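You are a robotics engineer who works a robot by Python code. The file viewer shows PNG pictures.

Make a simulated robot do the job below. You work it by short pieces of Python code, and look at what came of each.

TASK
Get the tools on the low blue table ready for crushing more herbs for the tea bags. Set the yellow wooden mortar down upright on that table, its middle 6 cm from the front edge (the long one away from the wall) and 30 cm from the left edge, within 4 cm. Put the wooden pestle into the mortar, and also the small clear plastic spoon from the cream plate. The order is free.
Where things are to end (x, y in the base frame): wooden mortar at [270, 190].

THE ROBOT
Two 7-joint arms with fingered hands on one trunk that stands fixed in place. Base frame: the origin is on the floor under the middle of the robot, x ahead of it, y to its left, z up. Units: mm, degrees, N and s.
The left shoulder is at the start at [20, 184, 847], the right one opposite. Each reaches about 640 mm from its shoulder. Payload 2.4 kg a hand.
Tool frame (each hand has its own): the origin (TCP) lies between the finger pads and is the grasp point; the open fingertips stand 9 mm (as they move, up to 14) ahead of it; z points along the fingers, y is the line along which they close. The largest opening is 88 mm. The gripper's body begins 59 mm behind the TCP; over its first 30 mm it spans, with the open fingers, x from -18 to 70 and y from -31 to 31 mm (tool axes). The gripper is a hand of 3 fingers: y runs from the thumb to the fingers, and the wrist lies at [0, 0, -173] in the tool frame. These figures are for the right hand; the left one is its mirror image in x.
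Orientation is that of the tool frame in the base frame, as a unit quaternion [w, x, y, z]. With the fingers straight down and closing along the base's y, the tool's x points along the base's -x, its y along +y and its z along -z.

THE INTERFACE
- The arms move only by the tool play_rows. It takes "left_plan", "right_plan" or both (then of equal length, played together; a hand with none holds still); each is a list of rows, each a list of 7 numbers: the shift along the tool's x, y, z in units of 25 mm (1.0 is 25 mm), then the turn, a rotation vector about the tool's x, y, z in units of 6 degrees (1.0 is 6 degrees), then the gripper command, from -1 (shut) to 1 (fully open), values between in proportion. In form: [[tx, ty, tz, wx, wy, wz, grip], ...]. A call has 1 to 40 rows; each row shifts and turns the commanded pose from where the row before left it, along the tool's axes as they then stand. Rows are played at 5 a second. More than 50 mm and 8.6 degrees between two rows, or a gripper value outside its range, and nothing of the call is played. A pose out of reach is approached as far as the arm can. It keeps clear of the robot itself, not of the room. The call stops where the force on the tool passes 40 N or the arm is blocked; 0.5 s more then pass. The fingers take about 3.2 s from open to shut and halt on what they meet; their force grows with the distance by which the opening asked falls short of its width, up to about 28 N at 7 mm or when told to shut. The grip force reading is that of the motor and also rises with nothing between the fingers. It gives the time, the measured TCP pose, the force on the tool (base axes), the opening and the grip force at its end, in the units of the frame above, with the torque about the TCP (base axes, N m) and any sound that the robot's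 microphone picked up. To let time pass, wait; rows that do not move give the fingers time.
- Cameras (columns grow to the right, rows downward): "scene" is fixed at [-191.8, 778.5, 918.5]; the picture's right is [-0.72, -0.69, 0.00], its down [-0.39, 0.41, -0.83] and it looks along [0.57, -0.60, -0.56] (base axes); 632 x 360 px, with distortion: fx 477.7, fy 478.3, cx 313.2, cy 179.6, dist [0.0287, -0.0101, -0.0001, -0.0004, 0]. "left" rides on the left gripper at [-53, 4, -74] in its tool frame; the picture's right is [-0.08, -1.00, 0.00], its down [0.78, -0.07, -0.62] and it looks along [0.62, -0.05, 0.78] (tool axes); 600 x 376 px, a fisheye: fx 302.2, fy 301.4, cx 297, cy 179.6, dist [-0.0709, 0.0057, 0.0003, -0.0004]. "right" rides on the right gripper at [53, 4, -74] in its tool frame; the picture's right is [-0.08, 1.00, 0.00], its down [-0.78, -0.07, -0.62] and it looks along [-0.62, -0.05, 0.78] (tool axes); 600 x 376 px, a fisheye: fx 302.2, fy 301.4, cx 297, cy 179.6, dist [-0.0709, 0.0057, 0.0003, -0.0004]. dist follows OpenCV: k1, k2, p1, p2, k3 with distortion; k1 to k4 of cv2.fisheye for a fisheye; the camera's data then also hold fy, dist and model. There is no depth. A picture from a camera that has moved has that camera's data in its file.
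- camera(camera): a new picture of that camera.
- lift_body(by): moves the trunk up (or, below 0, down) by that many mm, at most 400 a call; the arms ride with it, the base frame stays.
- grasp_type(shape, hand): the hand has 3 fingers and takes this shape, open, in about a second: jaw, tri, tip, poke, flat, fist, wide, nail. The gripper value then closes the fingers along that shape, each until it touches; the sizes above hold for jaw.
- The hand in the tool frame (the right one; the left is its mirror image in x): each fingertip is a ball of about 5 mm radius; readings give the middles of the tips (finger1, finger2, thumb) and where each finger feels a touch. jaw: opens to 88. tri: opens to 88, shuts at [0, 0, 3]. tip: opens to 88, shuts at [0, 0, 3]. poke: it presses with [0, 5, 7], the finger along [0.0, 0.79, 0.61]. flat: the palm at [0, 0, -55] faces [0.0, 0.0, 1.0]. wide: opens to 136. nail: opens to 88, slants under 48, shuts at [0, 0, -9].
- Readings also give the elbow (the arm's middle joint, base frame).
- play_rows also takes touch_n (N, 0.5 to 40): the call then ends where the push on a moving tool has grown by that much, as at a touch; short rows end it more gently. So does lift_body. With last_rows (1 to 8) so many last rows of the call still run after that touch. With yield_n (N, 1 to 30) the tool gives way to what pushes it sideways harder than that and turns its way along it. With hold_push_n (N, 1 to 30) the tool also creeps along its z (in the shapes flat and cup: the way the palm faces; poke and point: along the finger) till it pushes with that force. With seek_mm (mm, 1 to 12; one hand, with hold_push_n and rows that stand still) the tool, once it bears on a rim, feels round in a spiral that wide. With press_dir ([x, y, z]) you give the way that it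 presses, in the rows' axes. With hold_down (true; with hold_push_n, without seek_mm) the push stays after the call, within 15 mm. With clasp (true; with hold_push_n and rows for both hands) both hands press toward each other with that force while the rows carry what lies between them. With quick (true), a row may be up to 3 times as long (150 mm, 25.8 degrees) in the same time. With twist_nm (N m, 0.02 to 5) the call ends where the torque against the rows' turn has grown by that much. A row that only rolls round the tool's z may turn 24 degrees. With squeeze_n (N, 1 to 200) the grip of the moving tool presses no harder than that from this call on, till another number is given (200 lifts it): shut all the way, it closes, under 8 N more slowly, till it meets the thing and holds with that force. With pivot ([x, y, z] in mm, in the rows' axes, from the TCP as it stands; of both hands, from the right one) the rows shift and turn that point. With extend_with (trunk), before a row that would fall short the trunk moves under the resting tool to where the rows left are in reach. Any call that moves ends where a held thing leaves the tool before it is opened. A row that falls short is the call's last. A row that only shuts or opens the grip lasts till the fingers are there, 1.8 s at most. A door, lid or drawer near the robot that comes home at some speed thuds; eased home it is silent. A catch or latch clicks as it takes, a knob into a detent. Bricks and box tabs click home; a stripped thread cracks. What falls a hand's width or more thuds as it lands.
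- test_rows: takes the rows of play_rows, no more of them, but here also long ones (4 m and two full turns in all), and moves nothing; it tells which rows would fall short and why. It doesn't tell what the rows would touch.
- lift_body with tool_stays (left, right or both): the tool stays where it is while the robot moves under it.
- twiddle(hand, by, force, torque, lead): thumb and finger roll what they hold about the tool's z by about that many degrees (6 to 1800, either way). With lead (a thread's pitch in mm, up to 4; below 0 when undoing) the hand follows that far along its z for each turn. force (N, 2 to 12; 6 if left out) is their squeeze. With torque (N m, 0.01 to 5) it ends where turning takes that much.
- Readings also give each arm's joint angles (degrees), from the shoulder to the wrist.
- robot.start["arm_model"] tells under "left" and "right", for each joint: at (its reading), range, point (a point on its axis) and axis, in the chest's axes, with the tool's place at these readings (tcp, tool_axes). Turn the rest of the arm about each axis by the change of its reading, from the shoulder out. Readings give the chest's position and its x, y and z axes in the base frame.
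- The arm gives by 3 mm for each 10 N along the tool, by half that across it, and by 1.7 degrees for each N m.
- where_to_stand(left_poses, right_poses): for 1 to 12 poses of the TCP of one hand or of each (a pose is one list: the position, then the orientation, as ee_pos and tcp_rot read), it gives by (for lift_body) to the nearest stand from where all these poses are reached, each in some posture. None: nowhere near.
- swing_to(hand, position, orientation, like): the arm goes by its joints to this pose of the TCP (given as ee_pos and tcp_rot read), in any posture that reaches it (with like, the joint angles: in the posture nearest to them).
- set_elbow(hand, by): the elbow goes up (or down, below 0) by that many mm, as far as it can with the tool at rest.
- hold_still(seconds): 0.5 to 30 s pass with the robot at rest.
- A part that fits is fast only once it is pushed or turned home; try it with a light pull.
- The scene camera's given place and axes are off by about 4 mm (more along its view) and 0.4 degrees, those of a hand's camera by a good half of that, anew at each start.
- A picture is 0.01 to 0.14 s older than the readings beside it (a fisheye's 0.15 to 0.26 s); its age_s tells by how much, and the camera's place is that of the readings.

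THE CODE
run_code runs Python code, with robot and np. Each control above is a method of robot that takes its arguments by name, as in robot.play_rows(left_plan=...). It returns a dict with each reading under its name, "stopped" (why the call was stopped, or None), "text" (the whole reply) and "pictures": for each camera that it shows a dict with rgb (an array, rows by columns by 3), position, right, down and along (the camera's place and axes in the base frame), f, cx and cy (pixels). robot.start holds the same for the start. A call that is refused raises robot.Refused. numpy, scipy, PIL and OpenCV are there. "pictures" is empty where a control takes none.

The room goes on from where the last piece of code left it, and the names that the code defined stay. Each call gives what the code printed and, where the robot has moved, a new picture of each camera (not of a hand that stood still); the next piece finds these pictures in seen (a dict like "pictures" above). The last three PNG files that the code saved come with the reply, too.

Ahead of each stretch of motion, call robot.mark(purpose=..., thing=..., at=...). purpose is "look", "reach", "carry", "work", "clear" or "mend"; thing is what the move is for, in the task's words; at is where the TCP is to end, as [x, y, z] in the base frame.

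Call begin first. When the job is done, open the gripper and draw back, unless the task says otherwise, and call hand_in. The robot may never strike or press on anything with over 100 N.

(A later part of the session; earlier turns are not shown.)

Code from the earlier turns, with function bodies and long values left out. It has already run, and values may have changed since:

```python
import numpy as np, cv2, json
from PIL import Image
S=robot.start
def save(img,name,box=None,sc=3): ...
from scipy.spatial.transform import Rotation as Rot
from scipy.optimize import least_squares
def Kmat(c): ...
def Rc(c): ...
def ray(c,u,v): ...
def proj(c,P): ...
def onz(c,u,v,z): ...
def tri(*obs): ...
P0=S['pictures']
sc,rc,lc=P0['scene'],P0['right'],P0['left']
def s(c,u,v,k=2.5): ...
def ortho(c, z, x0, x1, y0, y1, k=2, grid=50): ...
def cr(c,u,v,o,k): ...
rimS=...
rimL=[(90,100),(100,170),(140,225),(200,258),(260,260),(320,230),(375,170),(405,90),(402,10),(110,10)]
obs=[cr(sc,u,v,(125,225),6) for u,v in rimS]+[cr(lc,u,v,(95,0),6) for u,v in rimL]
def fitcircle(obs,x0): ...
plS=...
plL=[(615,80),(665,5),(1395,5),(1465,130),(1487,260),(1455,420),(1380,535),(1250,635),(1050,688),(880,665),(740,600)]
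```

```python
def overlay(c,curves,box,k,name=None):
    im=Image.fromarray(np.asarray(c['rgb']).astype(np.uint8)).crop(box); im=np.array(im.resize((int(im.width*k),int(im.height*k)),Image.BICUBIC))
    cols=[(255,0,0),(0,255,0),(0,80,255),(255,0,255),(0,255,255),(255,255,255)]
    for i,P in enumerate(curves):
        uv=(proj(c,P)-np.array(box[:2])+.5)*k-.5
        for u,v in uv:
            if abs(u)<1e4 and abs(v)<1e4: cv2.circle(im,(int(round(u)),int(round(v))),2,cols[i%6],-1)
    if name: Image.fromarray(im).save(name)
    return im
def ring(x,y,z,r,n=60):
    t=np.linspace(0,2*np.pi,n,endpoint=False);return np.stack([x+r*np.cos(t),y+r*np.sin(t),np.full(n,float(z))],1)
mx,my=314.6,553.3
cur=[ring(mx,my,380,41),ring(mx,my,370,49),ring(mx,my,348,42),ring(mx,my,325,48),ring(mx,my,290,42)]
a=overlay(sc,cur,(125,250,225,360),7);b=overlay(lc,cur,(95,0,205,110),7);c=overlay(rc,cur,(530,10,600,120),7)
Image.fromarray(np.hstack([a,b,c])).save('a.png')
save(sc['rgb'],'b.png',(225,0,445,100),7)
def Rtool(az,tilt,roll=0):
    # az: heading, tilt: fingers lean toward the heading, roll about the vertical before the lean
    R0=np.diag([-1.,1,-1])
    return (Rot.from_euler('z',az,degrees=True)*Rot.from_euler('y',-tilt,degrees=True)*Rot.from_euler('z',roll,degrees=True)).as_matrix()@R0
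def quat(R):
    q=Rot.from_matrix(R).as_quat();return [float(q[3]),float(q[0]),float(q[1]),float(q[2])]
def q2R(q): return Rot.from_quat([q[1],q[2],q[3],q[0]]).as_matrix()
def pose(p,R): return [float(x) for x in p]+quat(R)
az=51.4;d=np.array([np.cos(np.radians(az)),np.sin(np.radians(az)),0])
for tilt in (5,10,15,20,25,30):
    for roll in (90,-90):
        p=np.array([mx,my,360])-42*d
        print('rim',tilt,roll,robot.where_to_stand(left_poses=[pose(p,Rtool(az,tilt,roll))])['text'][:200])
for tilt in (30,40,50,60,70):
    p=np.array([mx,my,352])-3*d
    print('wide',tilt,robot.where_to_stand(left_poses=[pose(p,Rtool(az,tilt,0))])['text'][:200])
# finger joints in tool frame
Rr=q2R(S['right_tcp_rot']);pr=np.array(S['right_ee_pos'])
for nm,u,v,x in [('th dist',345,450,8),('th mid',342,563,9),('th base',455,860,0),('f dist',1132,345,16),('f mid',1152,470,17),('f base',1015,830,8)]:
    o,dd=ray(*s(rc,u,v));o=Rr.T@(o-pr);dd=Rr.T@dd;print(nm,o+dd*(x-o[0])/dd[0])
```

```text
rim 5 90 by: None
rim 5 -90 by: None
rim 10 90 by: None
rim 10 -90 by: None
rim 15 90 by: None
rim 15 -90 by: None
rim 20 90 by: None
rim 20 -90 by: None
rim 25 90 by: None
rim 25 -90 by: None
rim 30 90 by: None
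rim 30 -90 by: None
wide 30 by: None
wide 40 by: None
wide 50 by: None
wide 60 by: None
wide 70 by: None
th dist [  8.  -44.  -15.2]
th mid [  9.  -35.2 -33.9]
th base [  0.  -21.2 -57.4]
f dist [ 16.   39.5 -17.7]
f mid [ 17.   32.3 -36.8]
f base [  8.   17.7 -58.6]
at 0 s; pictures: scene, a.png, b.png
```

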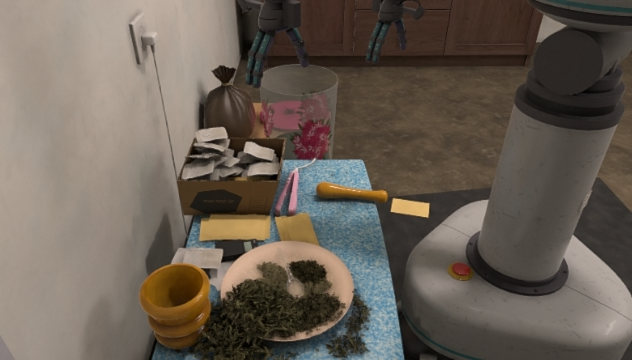

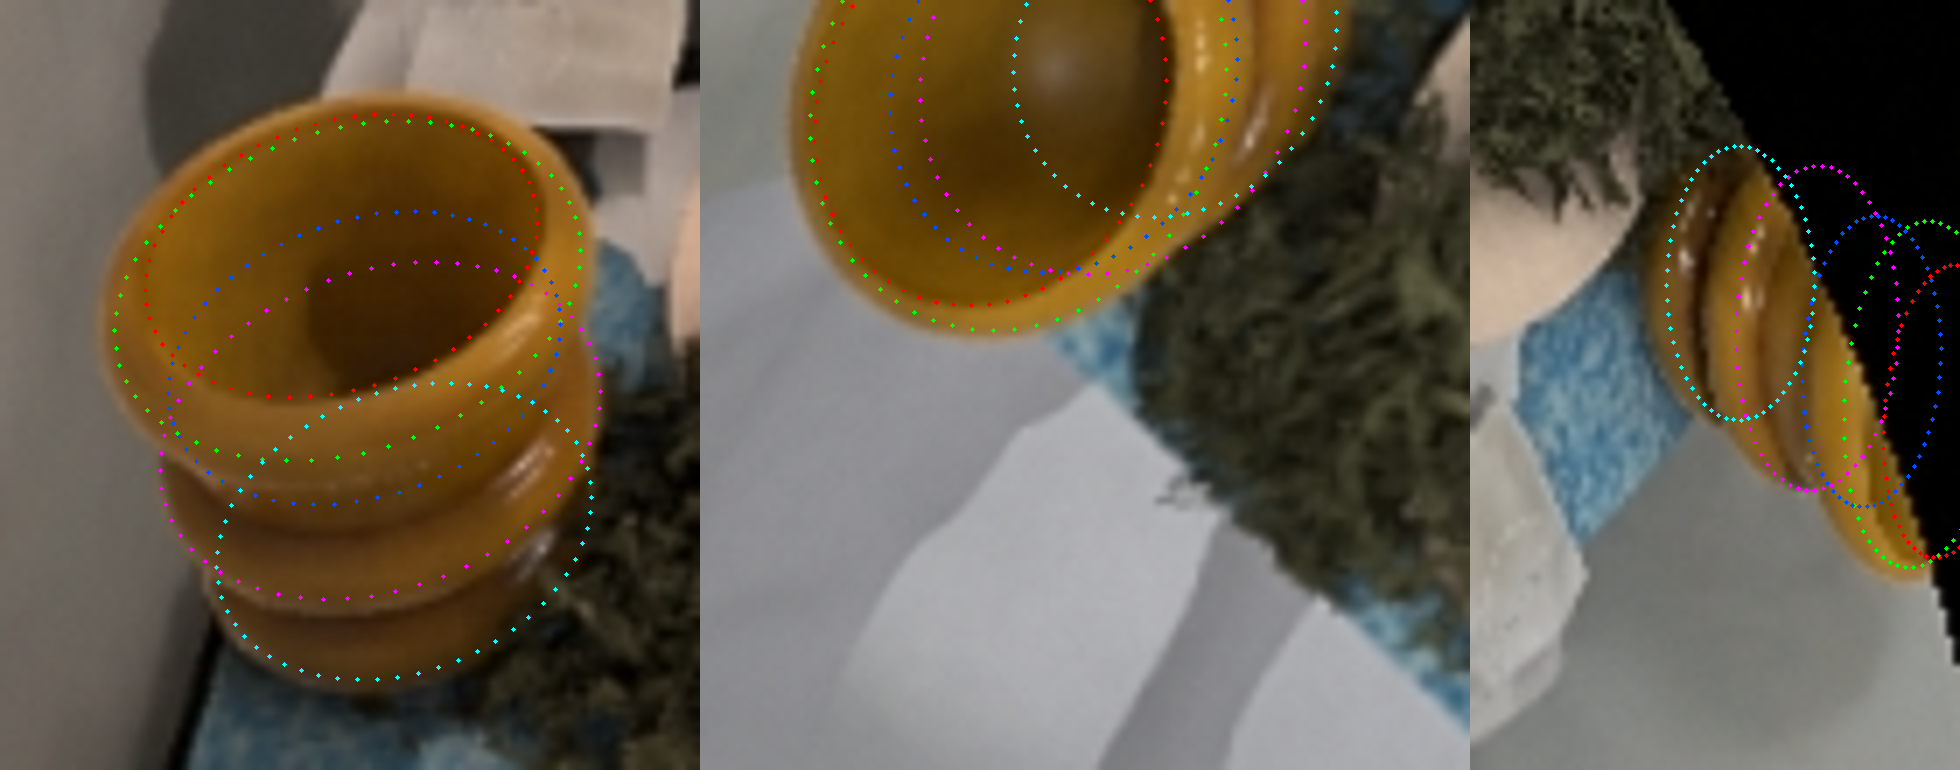

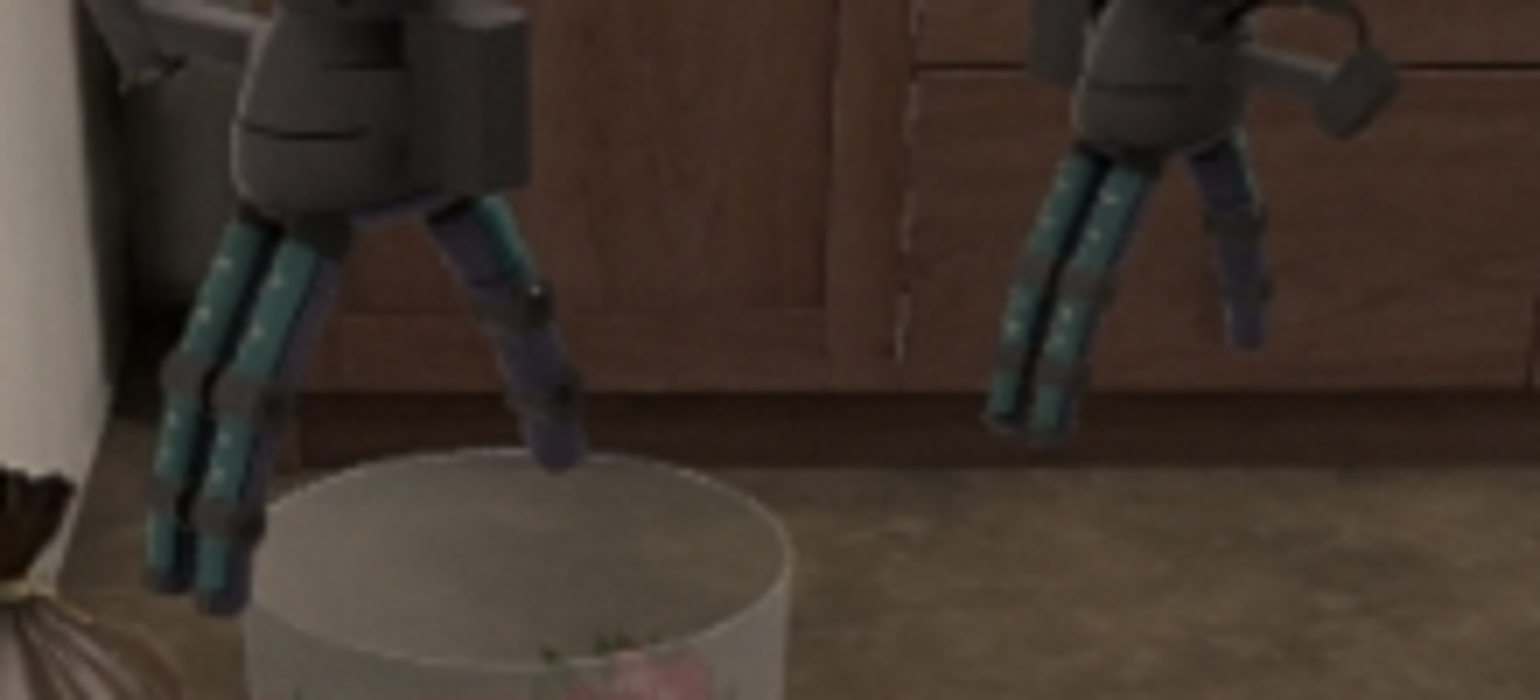

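```python
ST=dict(S)
def cur(h): return np.array(ST[h+'_ee_pos'],float),q2R(ST[h+'_tcp_rot'])
def rowof(p0,R0,p1,R1,g):
    return [float(x) for x in list(R0.T@(np.array(p1)-p0)/25)+list(np.degrees(Rot.from_matrix(R0.T@R1).as_rotvec())/6)+[g]]
AM=S['arm_model']
def fk(h,q,chest=(0.5,1.3,849.0),full=False):
    m=AM[h];R=np.eye(3);t=np.zeros(3);pts=[]
    for i in range(7):
        a=np.array(m['axis'][i]);a=a/np.linalg.norm(a);p=np.array(m['point'][i])
        pts.append(R@p+t+chest)
        Ri=Rot.from_rotvec(a*np.radians(q[i]-m['at'][i])).as_matrix()
        t=R@(p-Ri@p)+t;R=R@Ri
    P=R@np.array(m['tcp'])+t+chest;RR=R@np.array(m['tool_axes']).T
    return (P,RR,pts) if full else (P,RR)
def ik(h,p,R,q0,chest,w=0.02,margin=3):
    rg=np.array(AM[h]['range']);q0=np.clip(q0,rg[:,0]+margin+.1,rg[:,1]-margin-.1)
    def f(q):
        P,RR=fk(h,q,chest);return np.concatenate([P-p,3*np.degrees(Rot.from_matrix(RR@R.T).as_rotvec()),w*(q-q0)])
    r=least_squares(f,q0,bounds=(rg[:,0]+margin,rg[:,1]-margin));return r.x,np.linalg.norm(r.fun[:3]),np.linalg.norm(r.fun[3:6])/3
for e in (2,10,20,30,40,50):
    q=np.array(S['left_joint angles']);q[3]=e;pts=fk('left',q,full=True)[2];print(e,np.linalg.norm(pts[5]-pts[1]))
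p0,R0=cur('left')
for tilt in (20,30,40,50):
  for z in (360,372):
    for roll in (90,-90):
        p=np.array([mx,my,z])-44*d;R=Rtool(az,tilt,roll)
        print(tilt,z,roll,ik('left',p,R,np.array(S['left_joint angles']),np.array([.5,1.3,789])),robot.where_to_stand(left_poses=[pose(p,R)])['text'])
        if roll==-90: print('   ',robot.test_rows(left_plan=[rowof(p0,R0,p+[0,0,60],R,1)])['text'])
```

```text
2 460.7163245559226
10 462.6950172491417
20 462.0032821466147
30 457.8009606163327
40 450.1201895638313
50 439.01972229743734
20 360 90 (array([ 64.4,  39.4,  -7.2,  37.4,  54.1, -19.3, 151.6]), np.float64(0.08487074304334664), np.float64(0.01858827047534908)) by: None
20 360 -90 (array([ 62.9,  48. ,  20.6,  37.3,   0.3, -15. ,  -0.1]), np.float64(0.06403640351142618), np.float64(0.016591343240208122)) by: None
    every row is in reach
left fingertips at the last pose, as now bent (base frame): [[322.0, 550.0, 433.0], [310.0, 560.0, 433.0], [258.0, 483.0, 399.0]]
20 372 90 (array([ 70.5,  40.4,  -8.3,  44.4,  56.2, -17.3, 146.1]), np.float64(0.06091342748247156), np.float64(0.014766003188029378)) by: None
20 372 -90 (array([ 69.2,  50.4,  18.5,  44.4,  -7. , -12.6,   4.8]), np.float64(0.052297860095682554), np.float64(0.015097140790711934)) by: None
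    every row is in reach
left fingertips at the last pose, as now bent (base frame): [[322.0, 550.0, 445.0], [310.0, 560.0, 445.0], [258.0, 483.0, 411.0]]
30 360 90 (array([ 63.2,  53.8,  32.7,  50.3,  39.5,   7.4, 128.5]), np.float64(0.024688785767608898), np.float64(0.017971859833521814)) by: None
30 360 -90 (array([ 68.3,  44.6,   6.9,  50.4, -34. ,   6.8,  44. ]), np.float64(0.05021154963630918), np.float64(0.015063437866881501)) by: None
    every row is in reach
left fingertips at the last pose, as now bent (base frame): [[320.0, 548.0, 441.0], [308.0, 558.0, 441.0], [261.0, 486.0, 391.0]]
30 372 90 (array([ 68.5,  56.1,  29.8,  55.7,  36.6,   9.3, 130.2]), np.float64(0.024376664050079433), np.float64(0.01637453638497462)) by: None
30 372 -90 (array([ 73.7,  44.4,   1.4,  55.8, -32.6,   8.7,  44.1]), np.float64(0.0366490212504858), np.float64(0.011106952573721546)) by: None
    every row is in reach
left fingertips at the last pose, as now bent (base frame): [[320.0, 548.0, 453.0], [308.0, 558.0, 453.0], [261.0, 486.0, 403.0]]
40 360 90 (array([ 60. ,  54.4,  36.4,  55.7,   5. ,  22.2, 160.7]), np.float64(0.03281937829758709), np.float64(0.018371967737924585)) by: None
40 360 -90 (array([ 65.4,  30.7, -17.3,  55.7, -11.2,  23.9,  50.4]), np.float64(0.02040862564215615), np.float64(0.0047146501713858395)) by: None
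    every row is in reach
left fingertips at the last pose, as now bent (base frame): [[318.0, 544.0, 448.0], [305.0, 554.0, 448.0], [264.0, 490.0, 384.0]]
40 372 90 (array([ 65.2,  56.6,  33.2,  60.9,   5.8,  23.9, 159.2]), np.float64(0.030023997992443784), np.float64(0.016995433544277825)) by: None
40 372 -90 (array([ 69.8,  31.3, -18. ,  60.9, -11.7,  25.6,  48.6]), np.float64(0.01669544029030849), np.float64(0.004764671340733955)) by: None
    every row is in reach
left fingertips at the last pose, as now bent (base frame): [[318.0, 544.0, 460.0], [305.0, 554.0, 460.0], [264.0, 490.0, 396.0]]
50 360 90 (array([ 54.8,  52.1,  38.7,  55.7,  -2.5,  35.8, 169. ]), np.float64(0.03455243005617202), np.float64(0.019866091328586626)) by: None
50 360 -90 (array([ 59. ,  23.7, -25.1,  55.7,  10.2,  33.5,  45. ]), np.float64(0.018922409497035067), np.float64(0.006761947074169108)) by: None
    every row is in reach
left fingertips at the last pose, as now bent (base frame): [[314.0, 540.0, 454.0], [302.0, 550.0, 454.0], [268.0, 495.0, 379.0]]
50 372 90 (array([ 60.3,  54. ,  34. ,  61.3,  -1.9,  37.6, 169. ]), np.float64(0.030553541540260132), np.float64(0.01774870599751057)) by: None
50 372 -90 (array([ 63.2,  24. , -25.1,  61.3,   7.9,  35.7,  44.9]), np.float64(0.015196641676577237), np.float64(0.006500407517146856)) by: None
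    every row is in reach
left fingertips at the last pose, as now bent (base frame): [[314.0, 540.0, 466.0], [302.0, 550.0, 466.0], [268.0, 495.0, 391.0]]
at 0 s; pictures: scene
```

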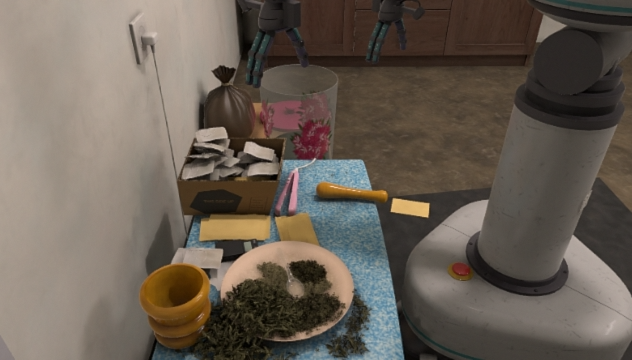

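```python
from scipy.spatial.transform import Slerp
from scipy.ndimage import gaussian_filter1d
GW={'left':88.,'right':88.}
gv=lambda w: float(np.clip(w/44-1,-1,1))
def path(h,wps,v=32,w=7,blend=1.5,start=None):
    # wps: (position, rotation, opening); smooth poses, one for each row
    p,R=start if start else cur(h)
    ps=[p]+[np.array(x[0],float) for x in wps];Rs=[R]+[x[1] for x in wps];gs=[GW[h]]+[x[2] for x in wps]
    T=[0]
    for i in range(1,len(ps)):
        T.append(T[-1]+max(np.linalg.norm(ps[i]-ps[i-1])/v,np.degrees(Rot.from_matrix(Rs[i-1].T@Rs[i]).magnitude())/w,abs(gs[i]-gs[i-1])/6,.05))
    dt=.02;pad=2.5*blend
    t=np.arange(-pad,T[-1]+pad+dt,dt);tc=np.clip(t,0,T[-1])
    P=np.stack([np.interp(tc,T,[q[k] for q in ps]) for k in range(3)],1);G=np.interp(tc,T,gs)
    Q=Slerp(T,Rot.from_matrix(np.array(Rs)))(tc).as_quat()
    for i in range(1,len(Q)):
        if Q[i]@Q[i-1]<0:Q[i]*=-1
    f=lambda A:gaussian_filter1d(A,blend*.7/dt,axis=0,mode='nearest',truncate=2.)
    P,Q,G=f(P),f(Q),f(G)
    a,b=-1.4*blend+.5,T[-1]+1.4*blend;n=int(np.ceil(b-a-.4))
    idx=[int(np.argmin(abs(t-x))) for x in np.linspace(a,b-.4,n+1)[1:]];idx[-1]=len(t)-1
    return [(P[i],Rot.from_quat(Q[i]).as_matrix(),G[i]) for i in idx]
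def torows(h,poses,start=None):
    p,R=start if start else cur(h);rows=[]
    for P,RR,g in poses:
        rows.append(rowof(p,R,P,RR,gv(g)));p,R=np.array(P,float),RR
    return rows
def upd(r,hs=('left','right')):
    ST.update({k:v for k,v in r.items() if k not in('pictures',)})
    print('t',r.get('clock'),'stopped',r['stopped'])
    for k,v in r.items():
        if k in('pictures','text','stopped','clock','chest axes'):continue
        if any(k.startswith(o) for o in('left','right') if o not in hs):continue
        print('  ',k,v)
    return r
def play(h,poses,**kw):
    r=robot.play_rows(**{h+'_plan':torows(h,poses)},**kw);GW[h]=poses[-1][2];return upd(r,(h,))
Rg=Rtool(az,20,-90);pg=np.array([mx,my,357])-42*d
pre=pg-55*Rg[:,2]
robot.mark(purpose='reach',thing='wooden mortar',at=[float(x) for x in pg])
upd(robot.lift_body(by=-60))
ps=path('left',[(pre-40*Rg[:,2],Rg,46),(pre,Rg,46)])
t=robot.test_rows(left_plan=torows('left',ps))['text'];print(len(ps),t)
if t.startswith('every'): r=play('left',ps)
```

```text
t 1.3 stopped None
   left_ee_pos [292.8, 340.3, 608.8]
   left_tcp_rot [0.0, 0.0, 1.0, 0.001]
   left_ft_force [-0.3, -0.3, -0.2]
   left_ft_torque [-0.01, -0.01, 0.0]
   left_gripper_width 88.0
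   left_grip_force 0.1
   left_shape jaw
   left_fingertips [[-8.1, 48.9, 3.2], [9.3, 49.5, 2.8], [-0.3, -50.5, 2.9]]
   left_joint angles [142.9, 17.8, -24.3, 107.4, 2.8, -32.1, 58.0]
   left_elbow [171.1, 268.1, 952.3]
   right_ee_pos [324.0, 34.2, 552.4]
   right_tcp_rot [0.0, 0.0, 1.0, 0.0]
   right_ft_force [0.1, 0.6, 0.8]
   right_ft_torque [-0.02, 0.02, -0.01]
   right_gripper_width 87.9
   right_grip_force 0.1
   right_shape jaw
   right_fingertips [[8.4, 49.2, 3.7], [-8.5, 49.3, 4.2], [-0.4, -49.7, 3.2]]
   right_joint angles [114.6, -13.1, 40.1, 83.1, -46.2, -45.4, -24.1]
   right_elbow [235.3, -116.4, 862.9]
   trunk travel left (down, up) [0.0, 830.0]
   chest position [1.0, 0.0, 791.3]
12 every row is in reach
left fingertips at the last pose, as now bent (base frame): [[313.0, 537.0, 420.0], [300.0, 547.0, 420.0], [248.0, 470.0, 386.0]]
t 4.9 stopped None
   left_ee_pos [277.4, 504.7, 406.3]
   left_tcp_rot [0.058, 0.323, 0.93, 0.163]
   left_ft_force [-0.4, -0.7, -0.1]
   left_ft_torque [-0.05, 0.0, 0.0]
   left_gripper_width 46.8
   left_grip_force 0.1
   left_shape jaw
   left_fingertips [[-8.9, 28.4, 3.4], [7.9, 28.8, 2.7], [0.3, -30.2, 3.0]]
   left_joint angles [88.6, 52.7, 3.5, 65.4, -23.5, -4.2, 21.6]
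   left_elbow [166.4, 375.3, 760.9]
   left joints allow a turn about the tool's z of [240.0, -230.0]
   trunk travel left (down, up) [0.0, 830.0]
   chest position [1.0, 0.0, 791.3]
at 5 s; pictures: scene, right, left
```

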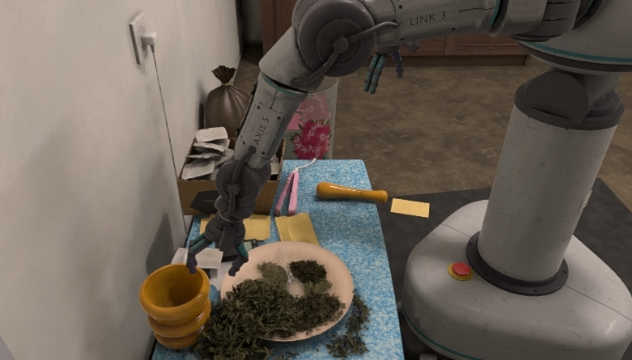

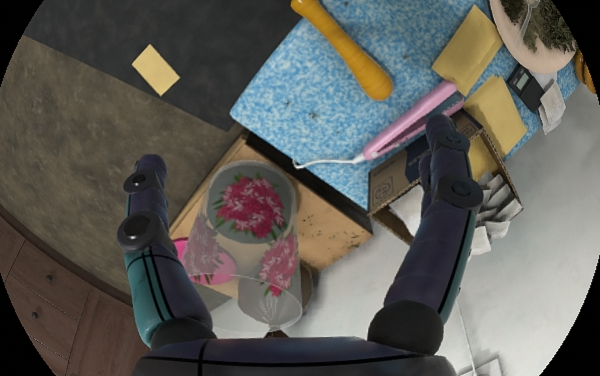

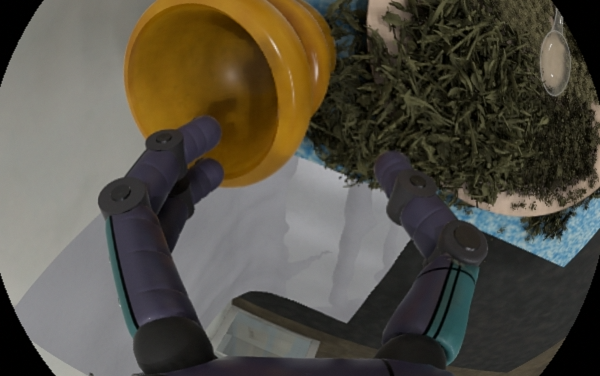

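```python
P1=dict(seen);l1=P1['left'];r1=P1['right']
save(l1['rgb'],'a.png',(110,0,360,200),6)
cu=[ring(mx,my,380,42),ring(mx,my,370,52),ring(mx,my,345,43),ring(mx,my,325,48)]
overlay(l1,cu,(110,0,360,200),6,'b.png')
save(P1['scene']['rgb'],'c.png',(125,190,295,360),6)
```

```text
at 5 s; pictures: a.png, b.png, c.png
```

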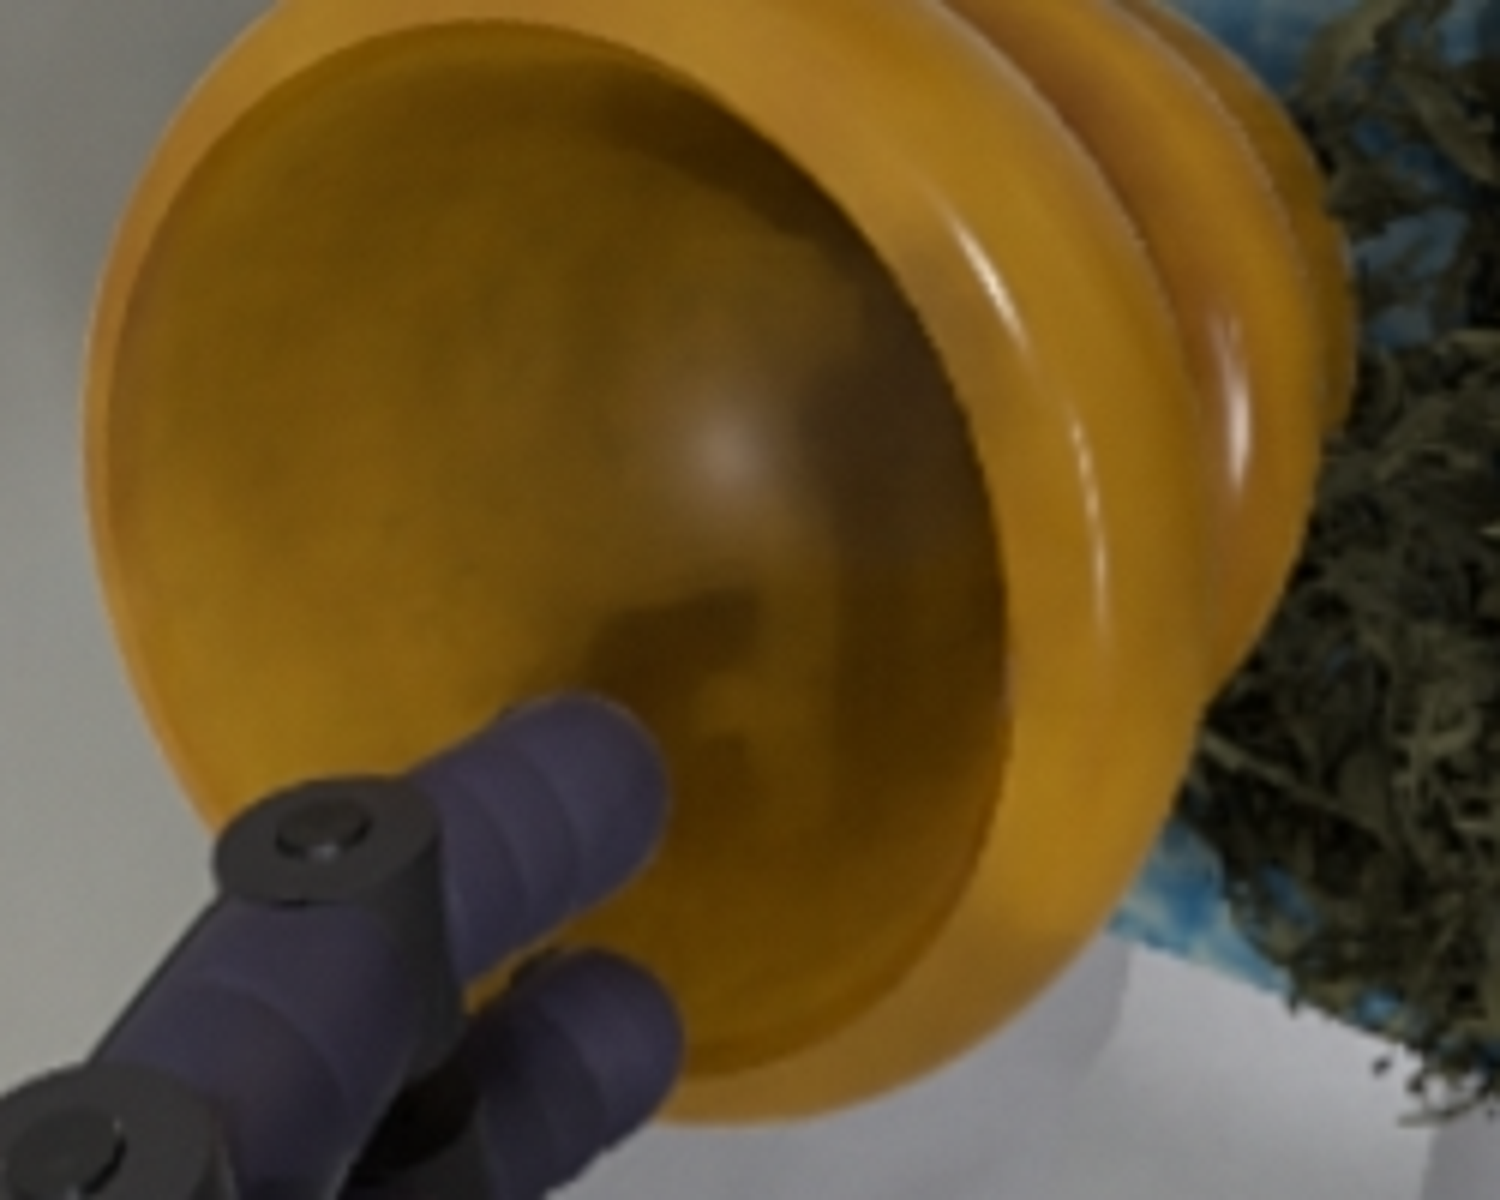

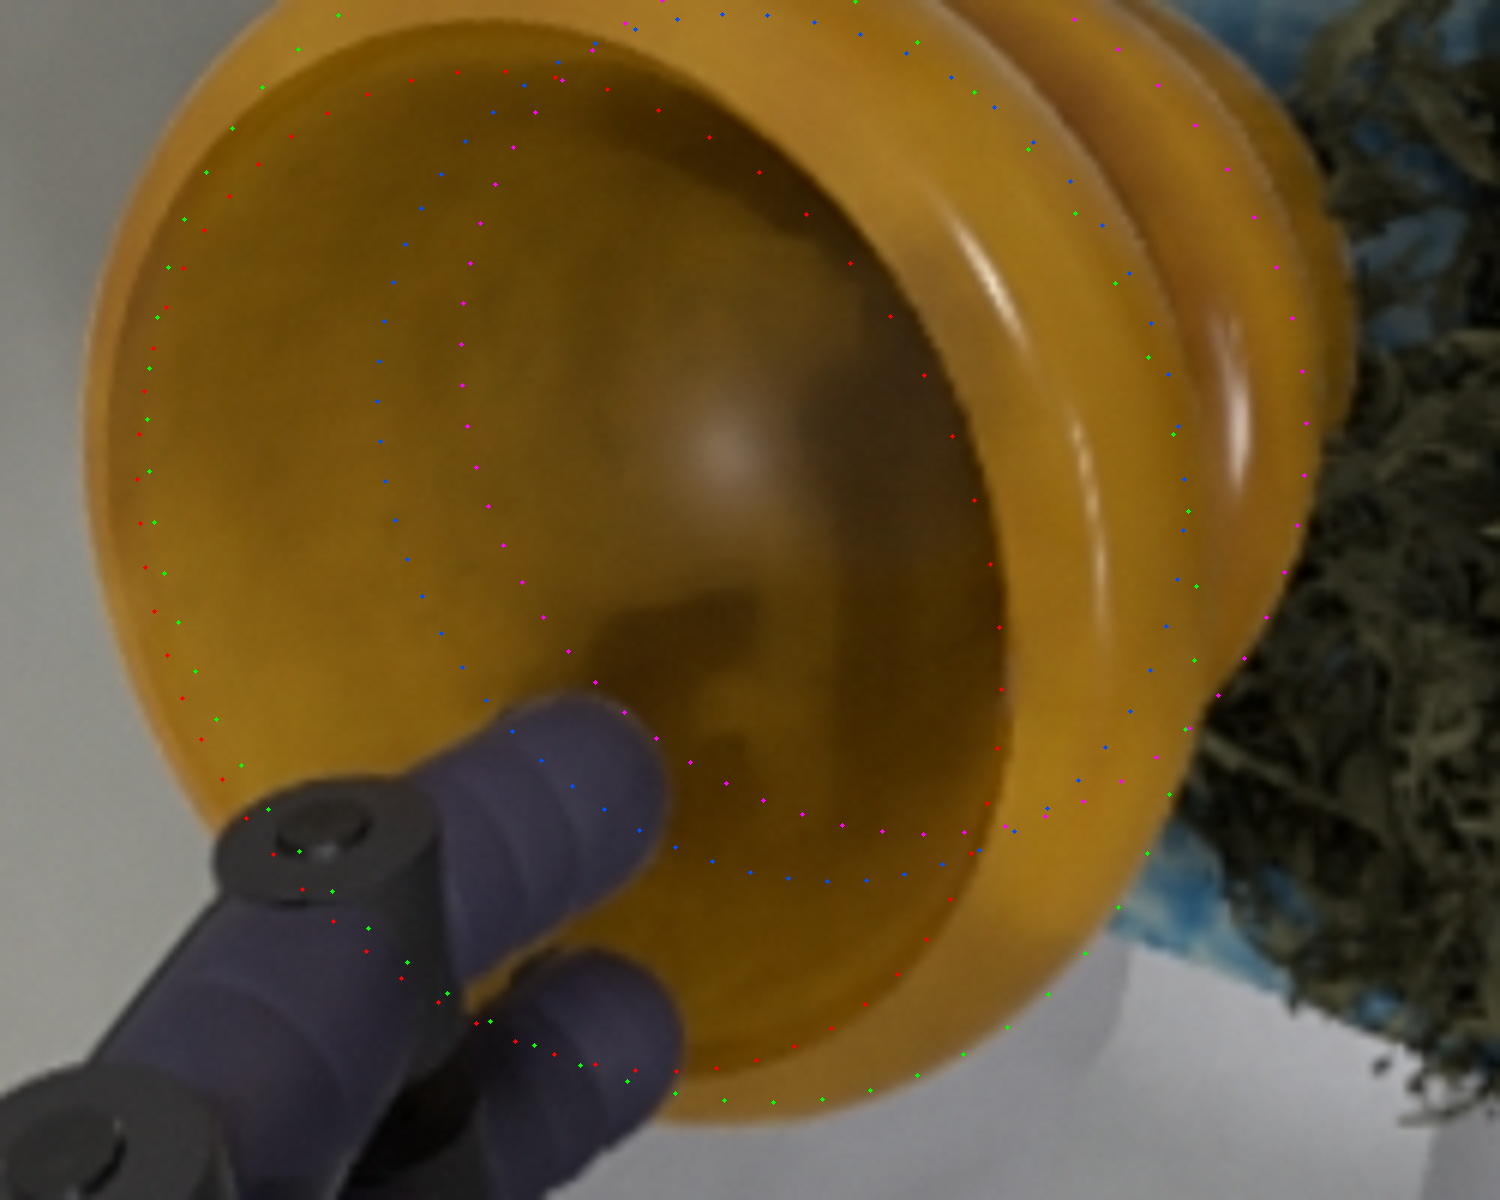

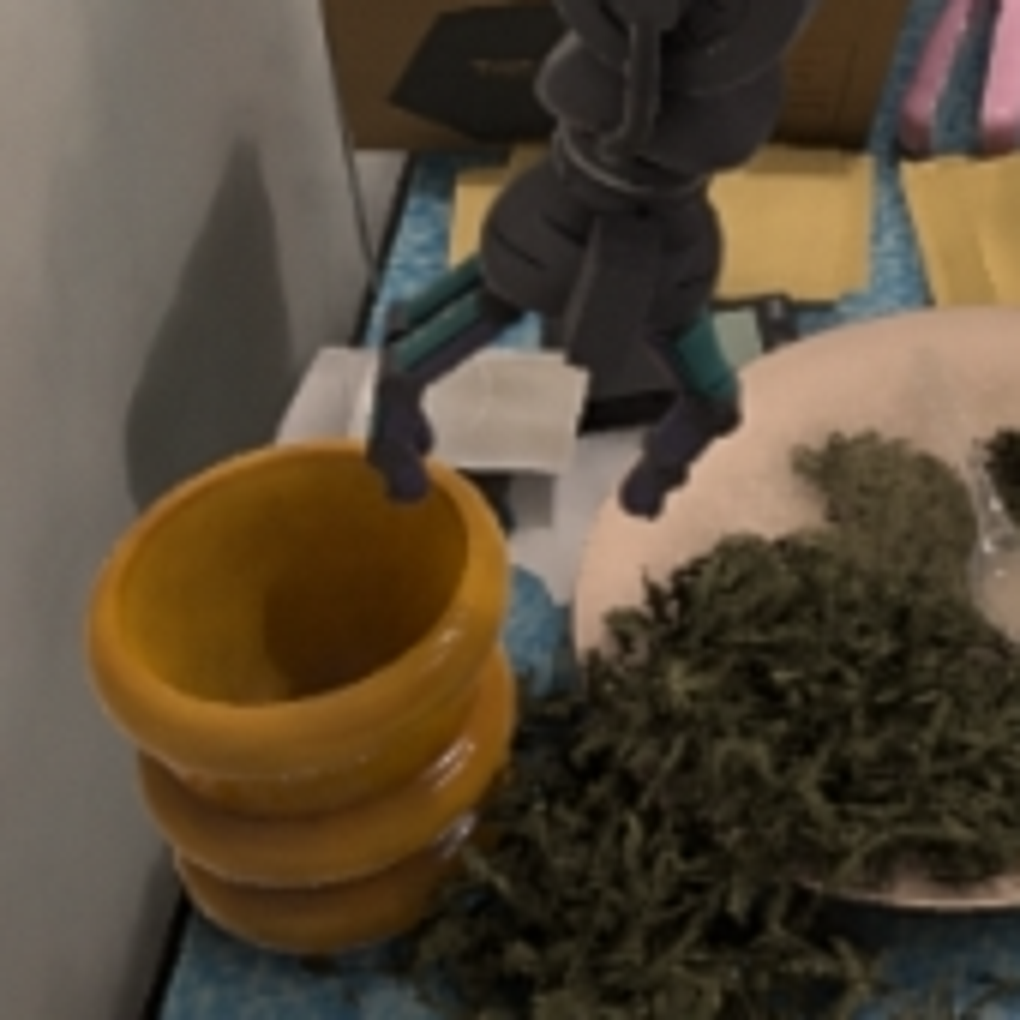

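```python
rimL1=[(105,420),(125,290),(180,175),(300,65),(480,18),(640,52),(760,130),(880,255),(965,420),(1005,580),(1010,740),(965,910),(880,1010),(720,1078),(120,600),(170,740)]
o1=[cr(l1,u,v,(110,0),6) for u,v in rimL1]
rimL=[(88,100),(100,170),(140,228),(200,260),(260,262),(320,230),(375,170),(405,90),(402,10)]
o0=[cr(lc,u,v,(95,0),6) for u,v in rimL]
os_=[cr(P1['scene'],u,v,(125,190),6) for u,v in [(115,605),(135,545),(200,490),(300,452),(440,485),(468,545),(445,612),(380,668),(300,698),(220,702),(150,672)]]
print(fitcircle(o1+o0,[315,553,380,42]));print(fitcircle(o1+o0+os_,[315,553,380,42]))
(mx,my,mz,mr),_=fitcircle(o1+o0+os_,[315,553,380,42])
import matplotlib;matplotlib.use('Agg');import matplotlib.pyplot as plt
sil=[cr(P1['scene'],u,v,(125,190),6) for u,v in [(88,640),(95,690),(115,730),(135,755),(138,790),(150,825),(172,850),(185,895),(230,935),(320,955),(508,560),(505,610),(500,640),(513,680),(515,720),(495,505),(105,575)]]
sil2=[cr(l1,u,v,(110,0),6) for u,v in [(82,430),(150,130),(750,1130),(1000,1035),(1120,900),(1200,720),(1280,590),(1325,430),(1357,300),(1200,400),(1140,240),(1040,95),(950,5),(1290,220),(1200,70)]]
sil3=[cr(rc,u,v,(440,0),8) for u,v in [(1215,743),(1160,715),(1113,640),(1060,625),(1010,568),(960,535),(920,430)]]
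plt.figure(figsize=(9,11))
for L,col in((sil,'r'),(sil2,'g'),(sil3,'b')):
    for o in L:
        zs=np.linspace(270,395,80);plt.plot([np.linalg.norm(onz(*o,z)[:2]-[mx,my]) for z in zs],zs,col,lw=.7)
plt.xlim(20,70);plt.gca().set_aspect('equal');plt.grid();plt.savefig('a.png',dpi=90)
print('FL corner',tri(s(lc,681,414),(l1,562,267)))
print('FR corner',tri(s(rc,592,240),(r1,229.5,114)))
```

```text
(array([316.7, 551.5, 383.1,  43.4]), array([-0.5,  0.1,  0.2,  0.1,  0.2,  0.3,  0.1,  0.3,  0.3,  0.3,  0.6,
        1.2,  1. ,  0.4, -0.1,  0.3,  0.3, -0.1, -0.6, -0.5, -0. , -1.2,
       -1.2, -0.9, -0.6]))
(array([316.3, 553.3, 380.5,  43.8]), array([ 1.2,  1.7,  1.7,  1.3,  0.9,  0.7,  0.3,  0.4,  0.1,  0.1,  0.4,
        1.1,  0.9,  0.6,  1.6,  1.9, -0.1, -0.6, -1. , -0.8, -0.2, -1.3,
       -1.1, -0.7, -0.3, -1.6, -1.8, -3.2, -2. , -0.8,  0.2,  0.8,  0.7,
        0.3, -0. , -1.3]))
Traceback (most recent call last):
  File "code8", line 9, in <module>
    import matplotlib;matplotlib.use('Agg');import matplotlib.pyplot as plt
    ^^^^^^^^^^^^^^^^^
ModuleNotFoundError: No module named 'matplotlib'
at 5 s; pictures: none, as the robot has not moved
```

```python
mx,my,mz=316.7,551.5,383
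sil=[cr(P1['scene'],u,v,(125,190),6) for u,v in [(88,640),(95,690),(115,730),(135,755),(138,790),(150,825),(172,850),(185,895),(230,935),(320,955),(508,560),(505,610),(500,640),(513,680),(515,720),(495,505),(105,575)]]
sil2=[cr(l1,u,v,(110,0),6) for u,v in [(82,430),(150,130),(750,1130),(1000,1035),(1120,900),(1200,720),(1280,590),(1325,430),(1357,300),(1200,400),(1140,240),(1040,95),(950,5),(1290,220),(1200,70)]]
sil3=[cr(rc,u,v,(440,0),8) for u,v in [(1215,743),(1160,715),(1113,640),(1060,625),(1010,568),(960,535),(920,430)]]
im=np.full((1000,560,3),255,np.uint8);px=lambda r,z:(int(r*8),int((395-z)*8))
for z in range(270,395,10): cv2.line(im,px(0,z),px(70,z),(220,)*3);cv2.putText(im,str(z),px(0,z),0,.5,(0,0,0))
for q in range(0,70,10): cv2.line(im,px(q,270),px(q,395),(220,)*3);cv2.putText(im,str(q),px(q,392),0,.5,(0,0,0))
for L,col in((sil,(255,0,0)),(sil2,(0,160,0)),(sil3,(0,0,255))):
    for o in L:
        cv2.polylines(im,[np.array([px(np.linalg.norm(onz(*o,z)[:2]-[mx,my]),z) for z in np.linspace(270,395,80)],np.int32)],False,col)
Image.fromarray(im).save('a.png')
print('FL corner',tri(s(lc,681,414),(l1,562,267)))
print('FR corner',tri(s(rc,592,240),(r1,229.5,114)))
```

```text
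FL corner (array([  9.6, 363.6, 279.2]), [1.4, 1.4])
FR corner (array([430.3, -63.9, 278.7]), [0.5, 0.5])
at 5 s; pictures: a.png
```

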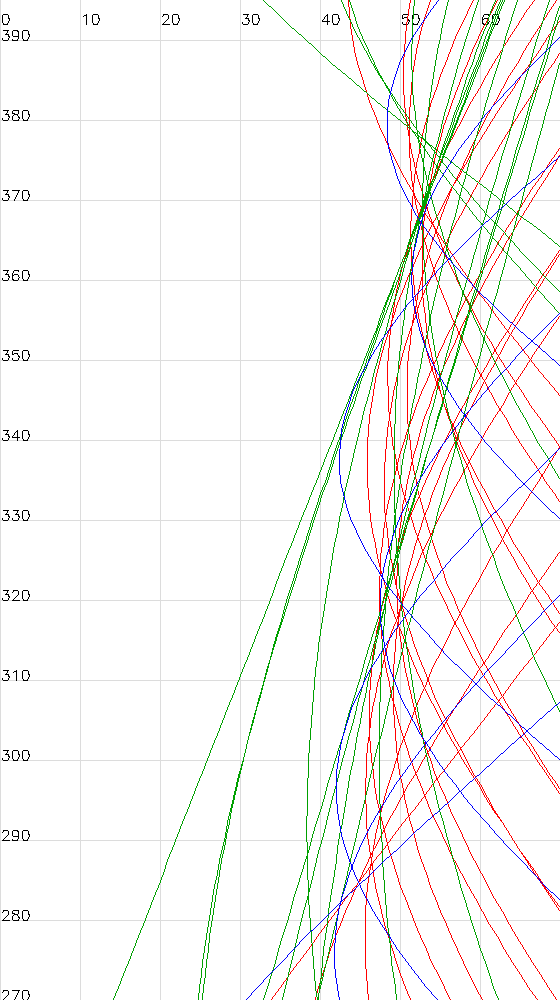

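```python
Rg=Rtool(az,27,-90);pg=np.array([mx,my,361])-43.5*d-3*Rg[:,2]
robot.mark(purpose='reach',thing='wooden mortar',at=[float(x) for x in pg])
ps=path('left',[(pg,Rg,36)],v=12,blend=1)
print(robot.test_rows(left_plan=torows('left',ps))['text'])
r=play('left',ps,touch_n=4)
Pa=r['pictures']
if not r['stopped']:
    r=upd(robot.play_rows(left_plan=[[0]*6+[-1]]*3),('left',));GW['left']=0
    print(r['text'])
save(Pa['left']['rgb'],'a.png',sc=2)
```

```text
every row is in reach
left fingertips at the last pose, as now bent (base frame): [[311.0, 533.0, 374.0], [299.0, 543.0, 374.0], [273.0, 498.0, 347.0]]
t 7.2 stopped None
   left_ee_pos [290.0, 516.9, 363.9]
   left_tcp_rot [0.074, 0.322, 0.917, 0.221]
   left_ft_force [-1.0, -0.1, -0.1]
   left_ft_torque [-0.01, 0.01, 0.01]
   left_gripper_width 36.3
   left_grip_force 0.1
   left_shape jaw
   left_fingertips [[-8.0, 23.2, 2.4], [7.7, 22.2, 2.8], [-0.6, -23.6, 2.1]]
   left_joint angles [66.7, 48.3, 17.3, 47.1, -21.6, -0.8, 22.3]
   left_elbow [161.2, 361.5, 699.3]
   left joints allow a turn about the tool's z of [330.0, -330.0]
   trunk travel left (down, up) [0.0, 830.0]
   chest position [1.0, 0.0, 791.3]
t 9.3 stopped stopped in row 1 (left hand): the force on the tool passed its limit at 75 N (the readings are from after the stop); the commanded pose is now the measured one
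   left_ee_pos [294.2, 521.3, 367.5]
   left_tcp_rot [0.08, 0.321, 0.916, 0.228]
   left_ft_force [0.3, -0.1, -1.7]
   left_mean force [0.2, 0.3, 0.65]
   left_ft_torque [-0.07, 0.08, 0.0]
   left_gripper_width 7.3
   left_grip_force 28.0
   left_shape jaw
   left_fingertips [[-7.5, 10.4, 4.2], [7.5, 9.0, 4.0], [-0.5, -4.4, 0.5]]
   left_touch [[-7.9, 8.1, 2.8], [8.1, 6.9, 3.3], [-0.9, -2.7, 3.6]]
   left_joint angles [67.0, 48.6, 17.6, 46.5, -21.7, -0.6, 22.1]
   left_elbow [163.4, 356.7, 700.4]
   left joints allow a turn about the tool's z of [330.0, -330.0]
   trunk travel left (down, up) [-1.0, 829.0]
   chest position [1.1, 0.2, 791.2]
   stops so far 1, the hardest at 75 N
   stopped in row 1 (left hand) the force on the tool passed its limit at 75 N (the readings are from after the stop); the commanded pose is now the measured one
clock: 9.3
left_ee_pos: [294.2, 521.3, 367.5]
left_tcp_rot: [0.08, 0.321, 0.916, 0.228]
left_ft_force: [0.3, -0.1, -1.7]
left_mean force: [0.2, 0.3, 0.65]
left_ft_torque: [-0.07, 0.08, 0.0]
left_gripper_width: 7.3
left_grip_force: 28.0
left_shape: jaw
left_fingertips: [[-7.5, 10.4, 4.2], [7.5, 9.0, 4.0], [-0.5, -4.4, 0.5]]
left_touch: [[-7.9, 8.1, 2.8], [8.1, 6.9, 3.3], [-0.9, -2.7, 3.6]]
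left_joint angles: [67.0, 48.6, 17.6, 46.5, -21.7, -0.6, 22.1]
left_elbow: [163.4, 356.7, 700.4]
right_ee_pos: [324.0, 34.6, 552.0]
right_tcp_rot: [0.0, 0.0, 1.0, 0.0]
right_ft_force: [-0.2, 0.0, -0.2]
right_mean force: [-0.15, 0.07, 0.05]
right_ft_torque: [0.01, -0.02, -0.01]
right_gripper_width: 87.9
right_grip_force: 0.0
right_shape: jaw
right_fingertips: [[8.4, 49.2, 3.7], [-8.5, 49.3, 4.2], [-0.4, -49.7, 3.2]]
right_joint angles: [114.5, -13.1, 40.0, 83.0, -46.2, -45.4, -24.1]
right_elbow: [235.3, -116.4, 862.9]
left joints allow a turn about the tool's z of: [330.0, -330.0]
trunk travel left (down, up): [-1.0, 829.0]
chest position: [1.1, 0.2, 791.2]
chest axes: [[1.0, 0.0001, -0.0004], [-0.0001, 1.0, -0.0005], [0.0004, 0.0005, 1.0]]
stops so far: 1, the hardest at 75 N
stopped in row 1 (left hand): the force on the tool passed its limit at 75 N (the readings are from after the stop); the commanded pose is now the measured one
Traceback (most recent call last):
  File "code10", line 11, in <module>
    save(Pa['left']['rgb'],'a.png',sc=2)
         ~~^^^^^^^^
KeyError: 'left'
at 9 s; hardest force stop 75 N; pictures: scene, left
```

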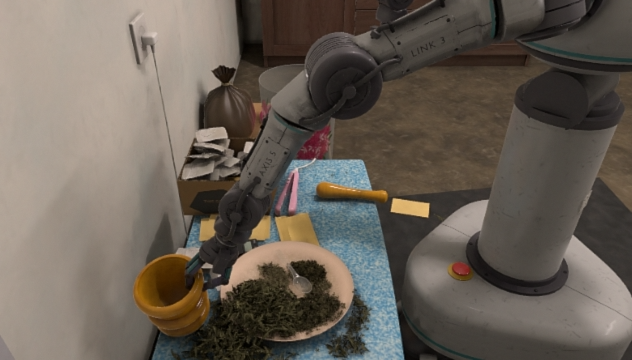

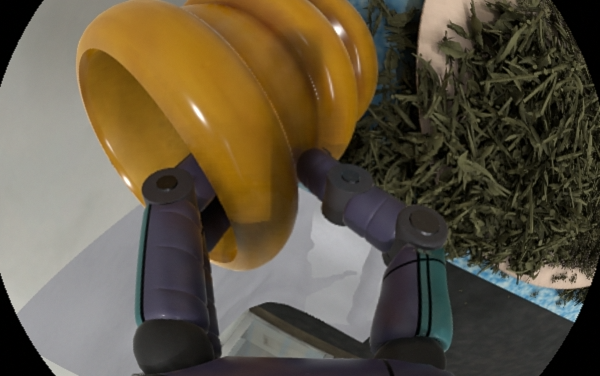

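```python
P2=dict(seen);l2=P2['left'];s2=P2['scene']
def crop(c,box,k):
    im=Image.fromarray(np.asarray(c['rgb']).astype(np.uint8)).crop(box);return np.array(im.resize((int(im.width*k),int(im.height*k)),Image.BICUBIC))
def gam(a,g=.7): return (255*(a/255.)**g).astype(np.uint8)
Image.fromarray(gam(np.vstack([crop(P1['scene'],(125,225,385,360),6),crop(s2,(125,225,385,360),6)]))).save('a.png')
Image.fromarray(gam(crop(l2,(0,0,600,376),3))).save('b.png')
r2=robot.camera(camera='right');print(r2.keys());r2=r2['pictures']['right']
Image.fromarray(gam(np.hstack([crop(r1,(470,0,600,130),7),crop(r2,(470,0,600,130),7)]))).save('c.png')
```

```text
dict_keys(['stopped', 'text', 'taken', 'pictures'])
at 13 s; pictures: a.png, b.png, c.png
```

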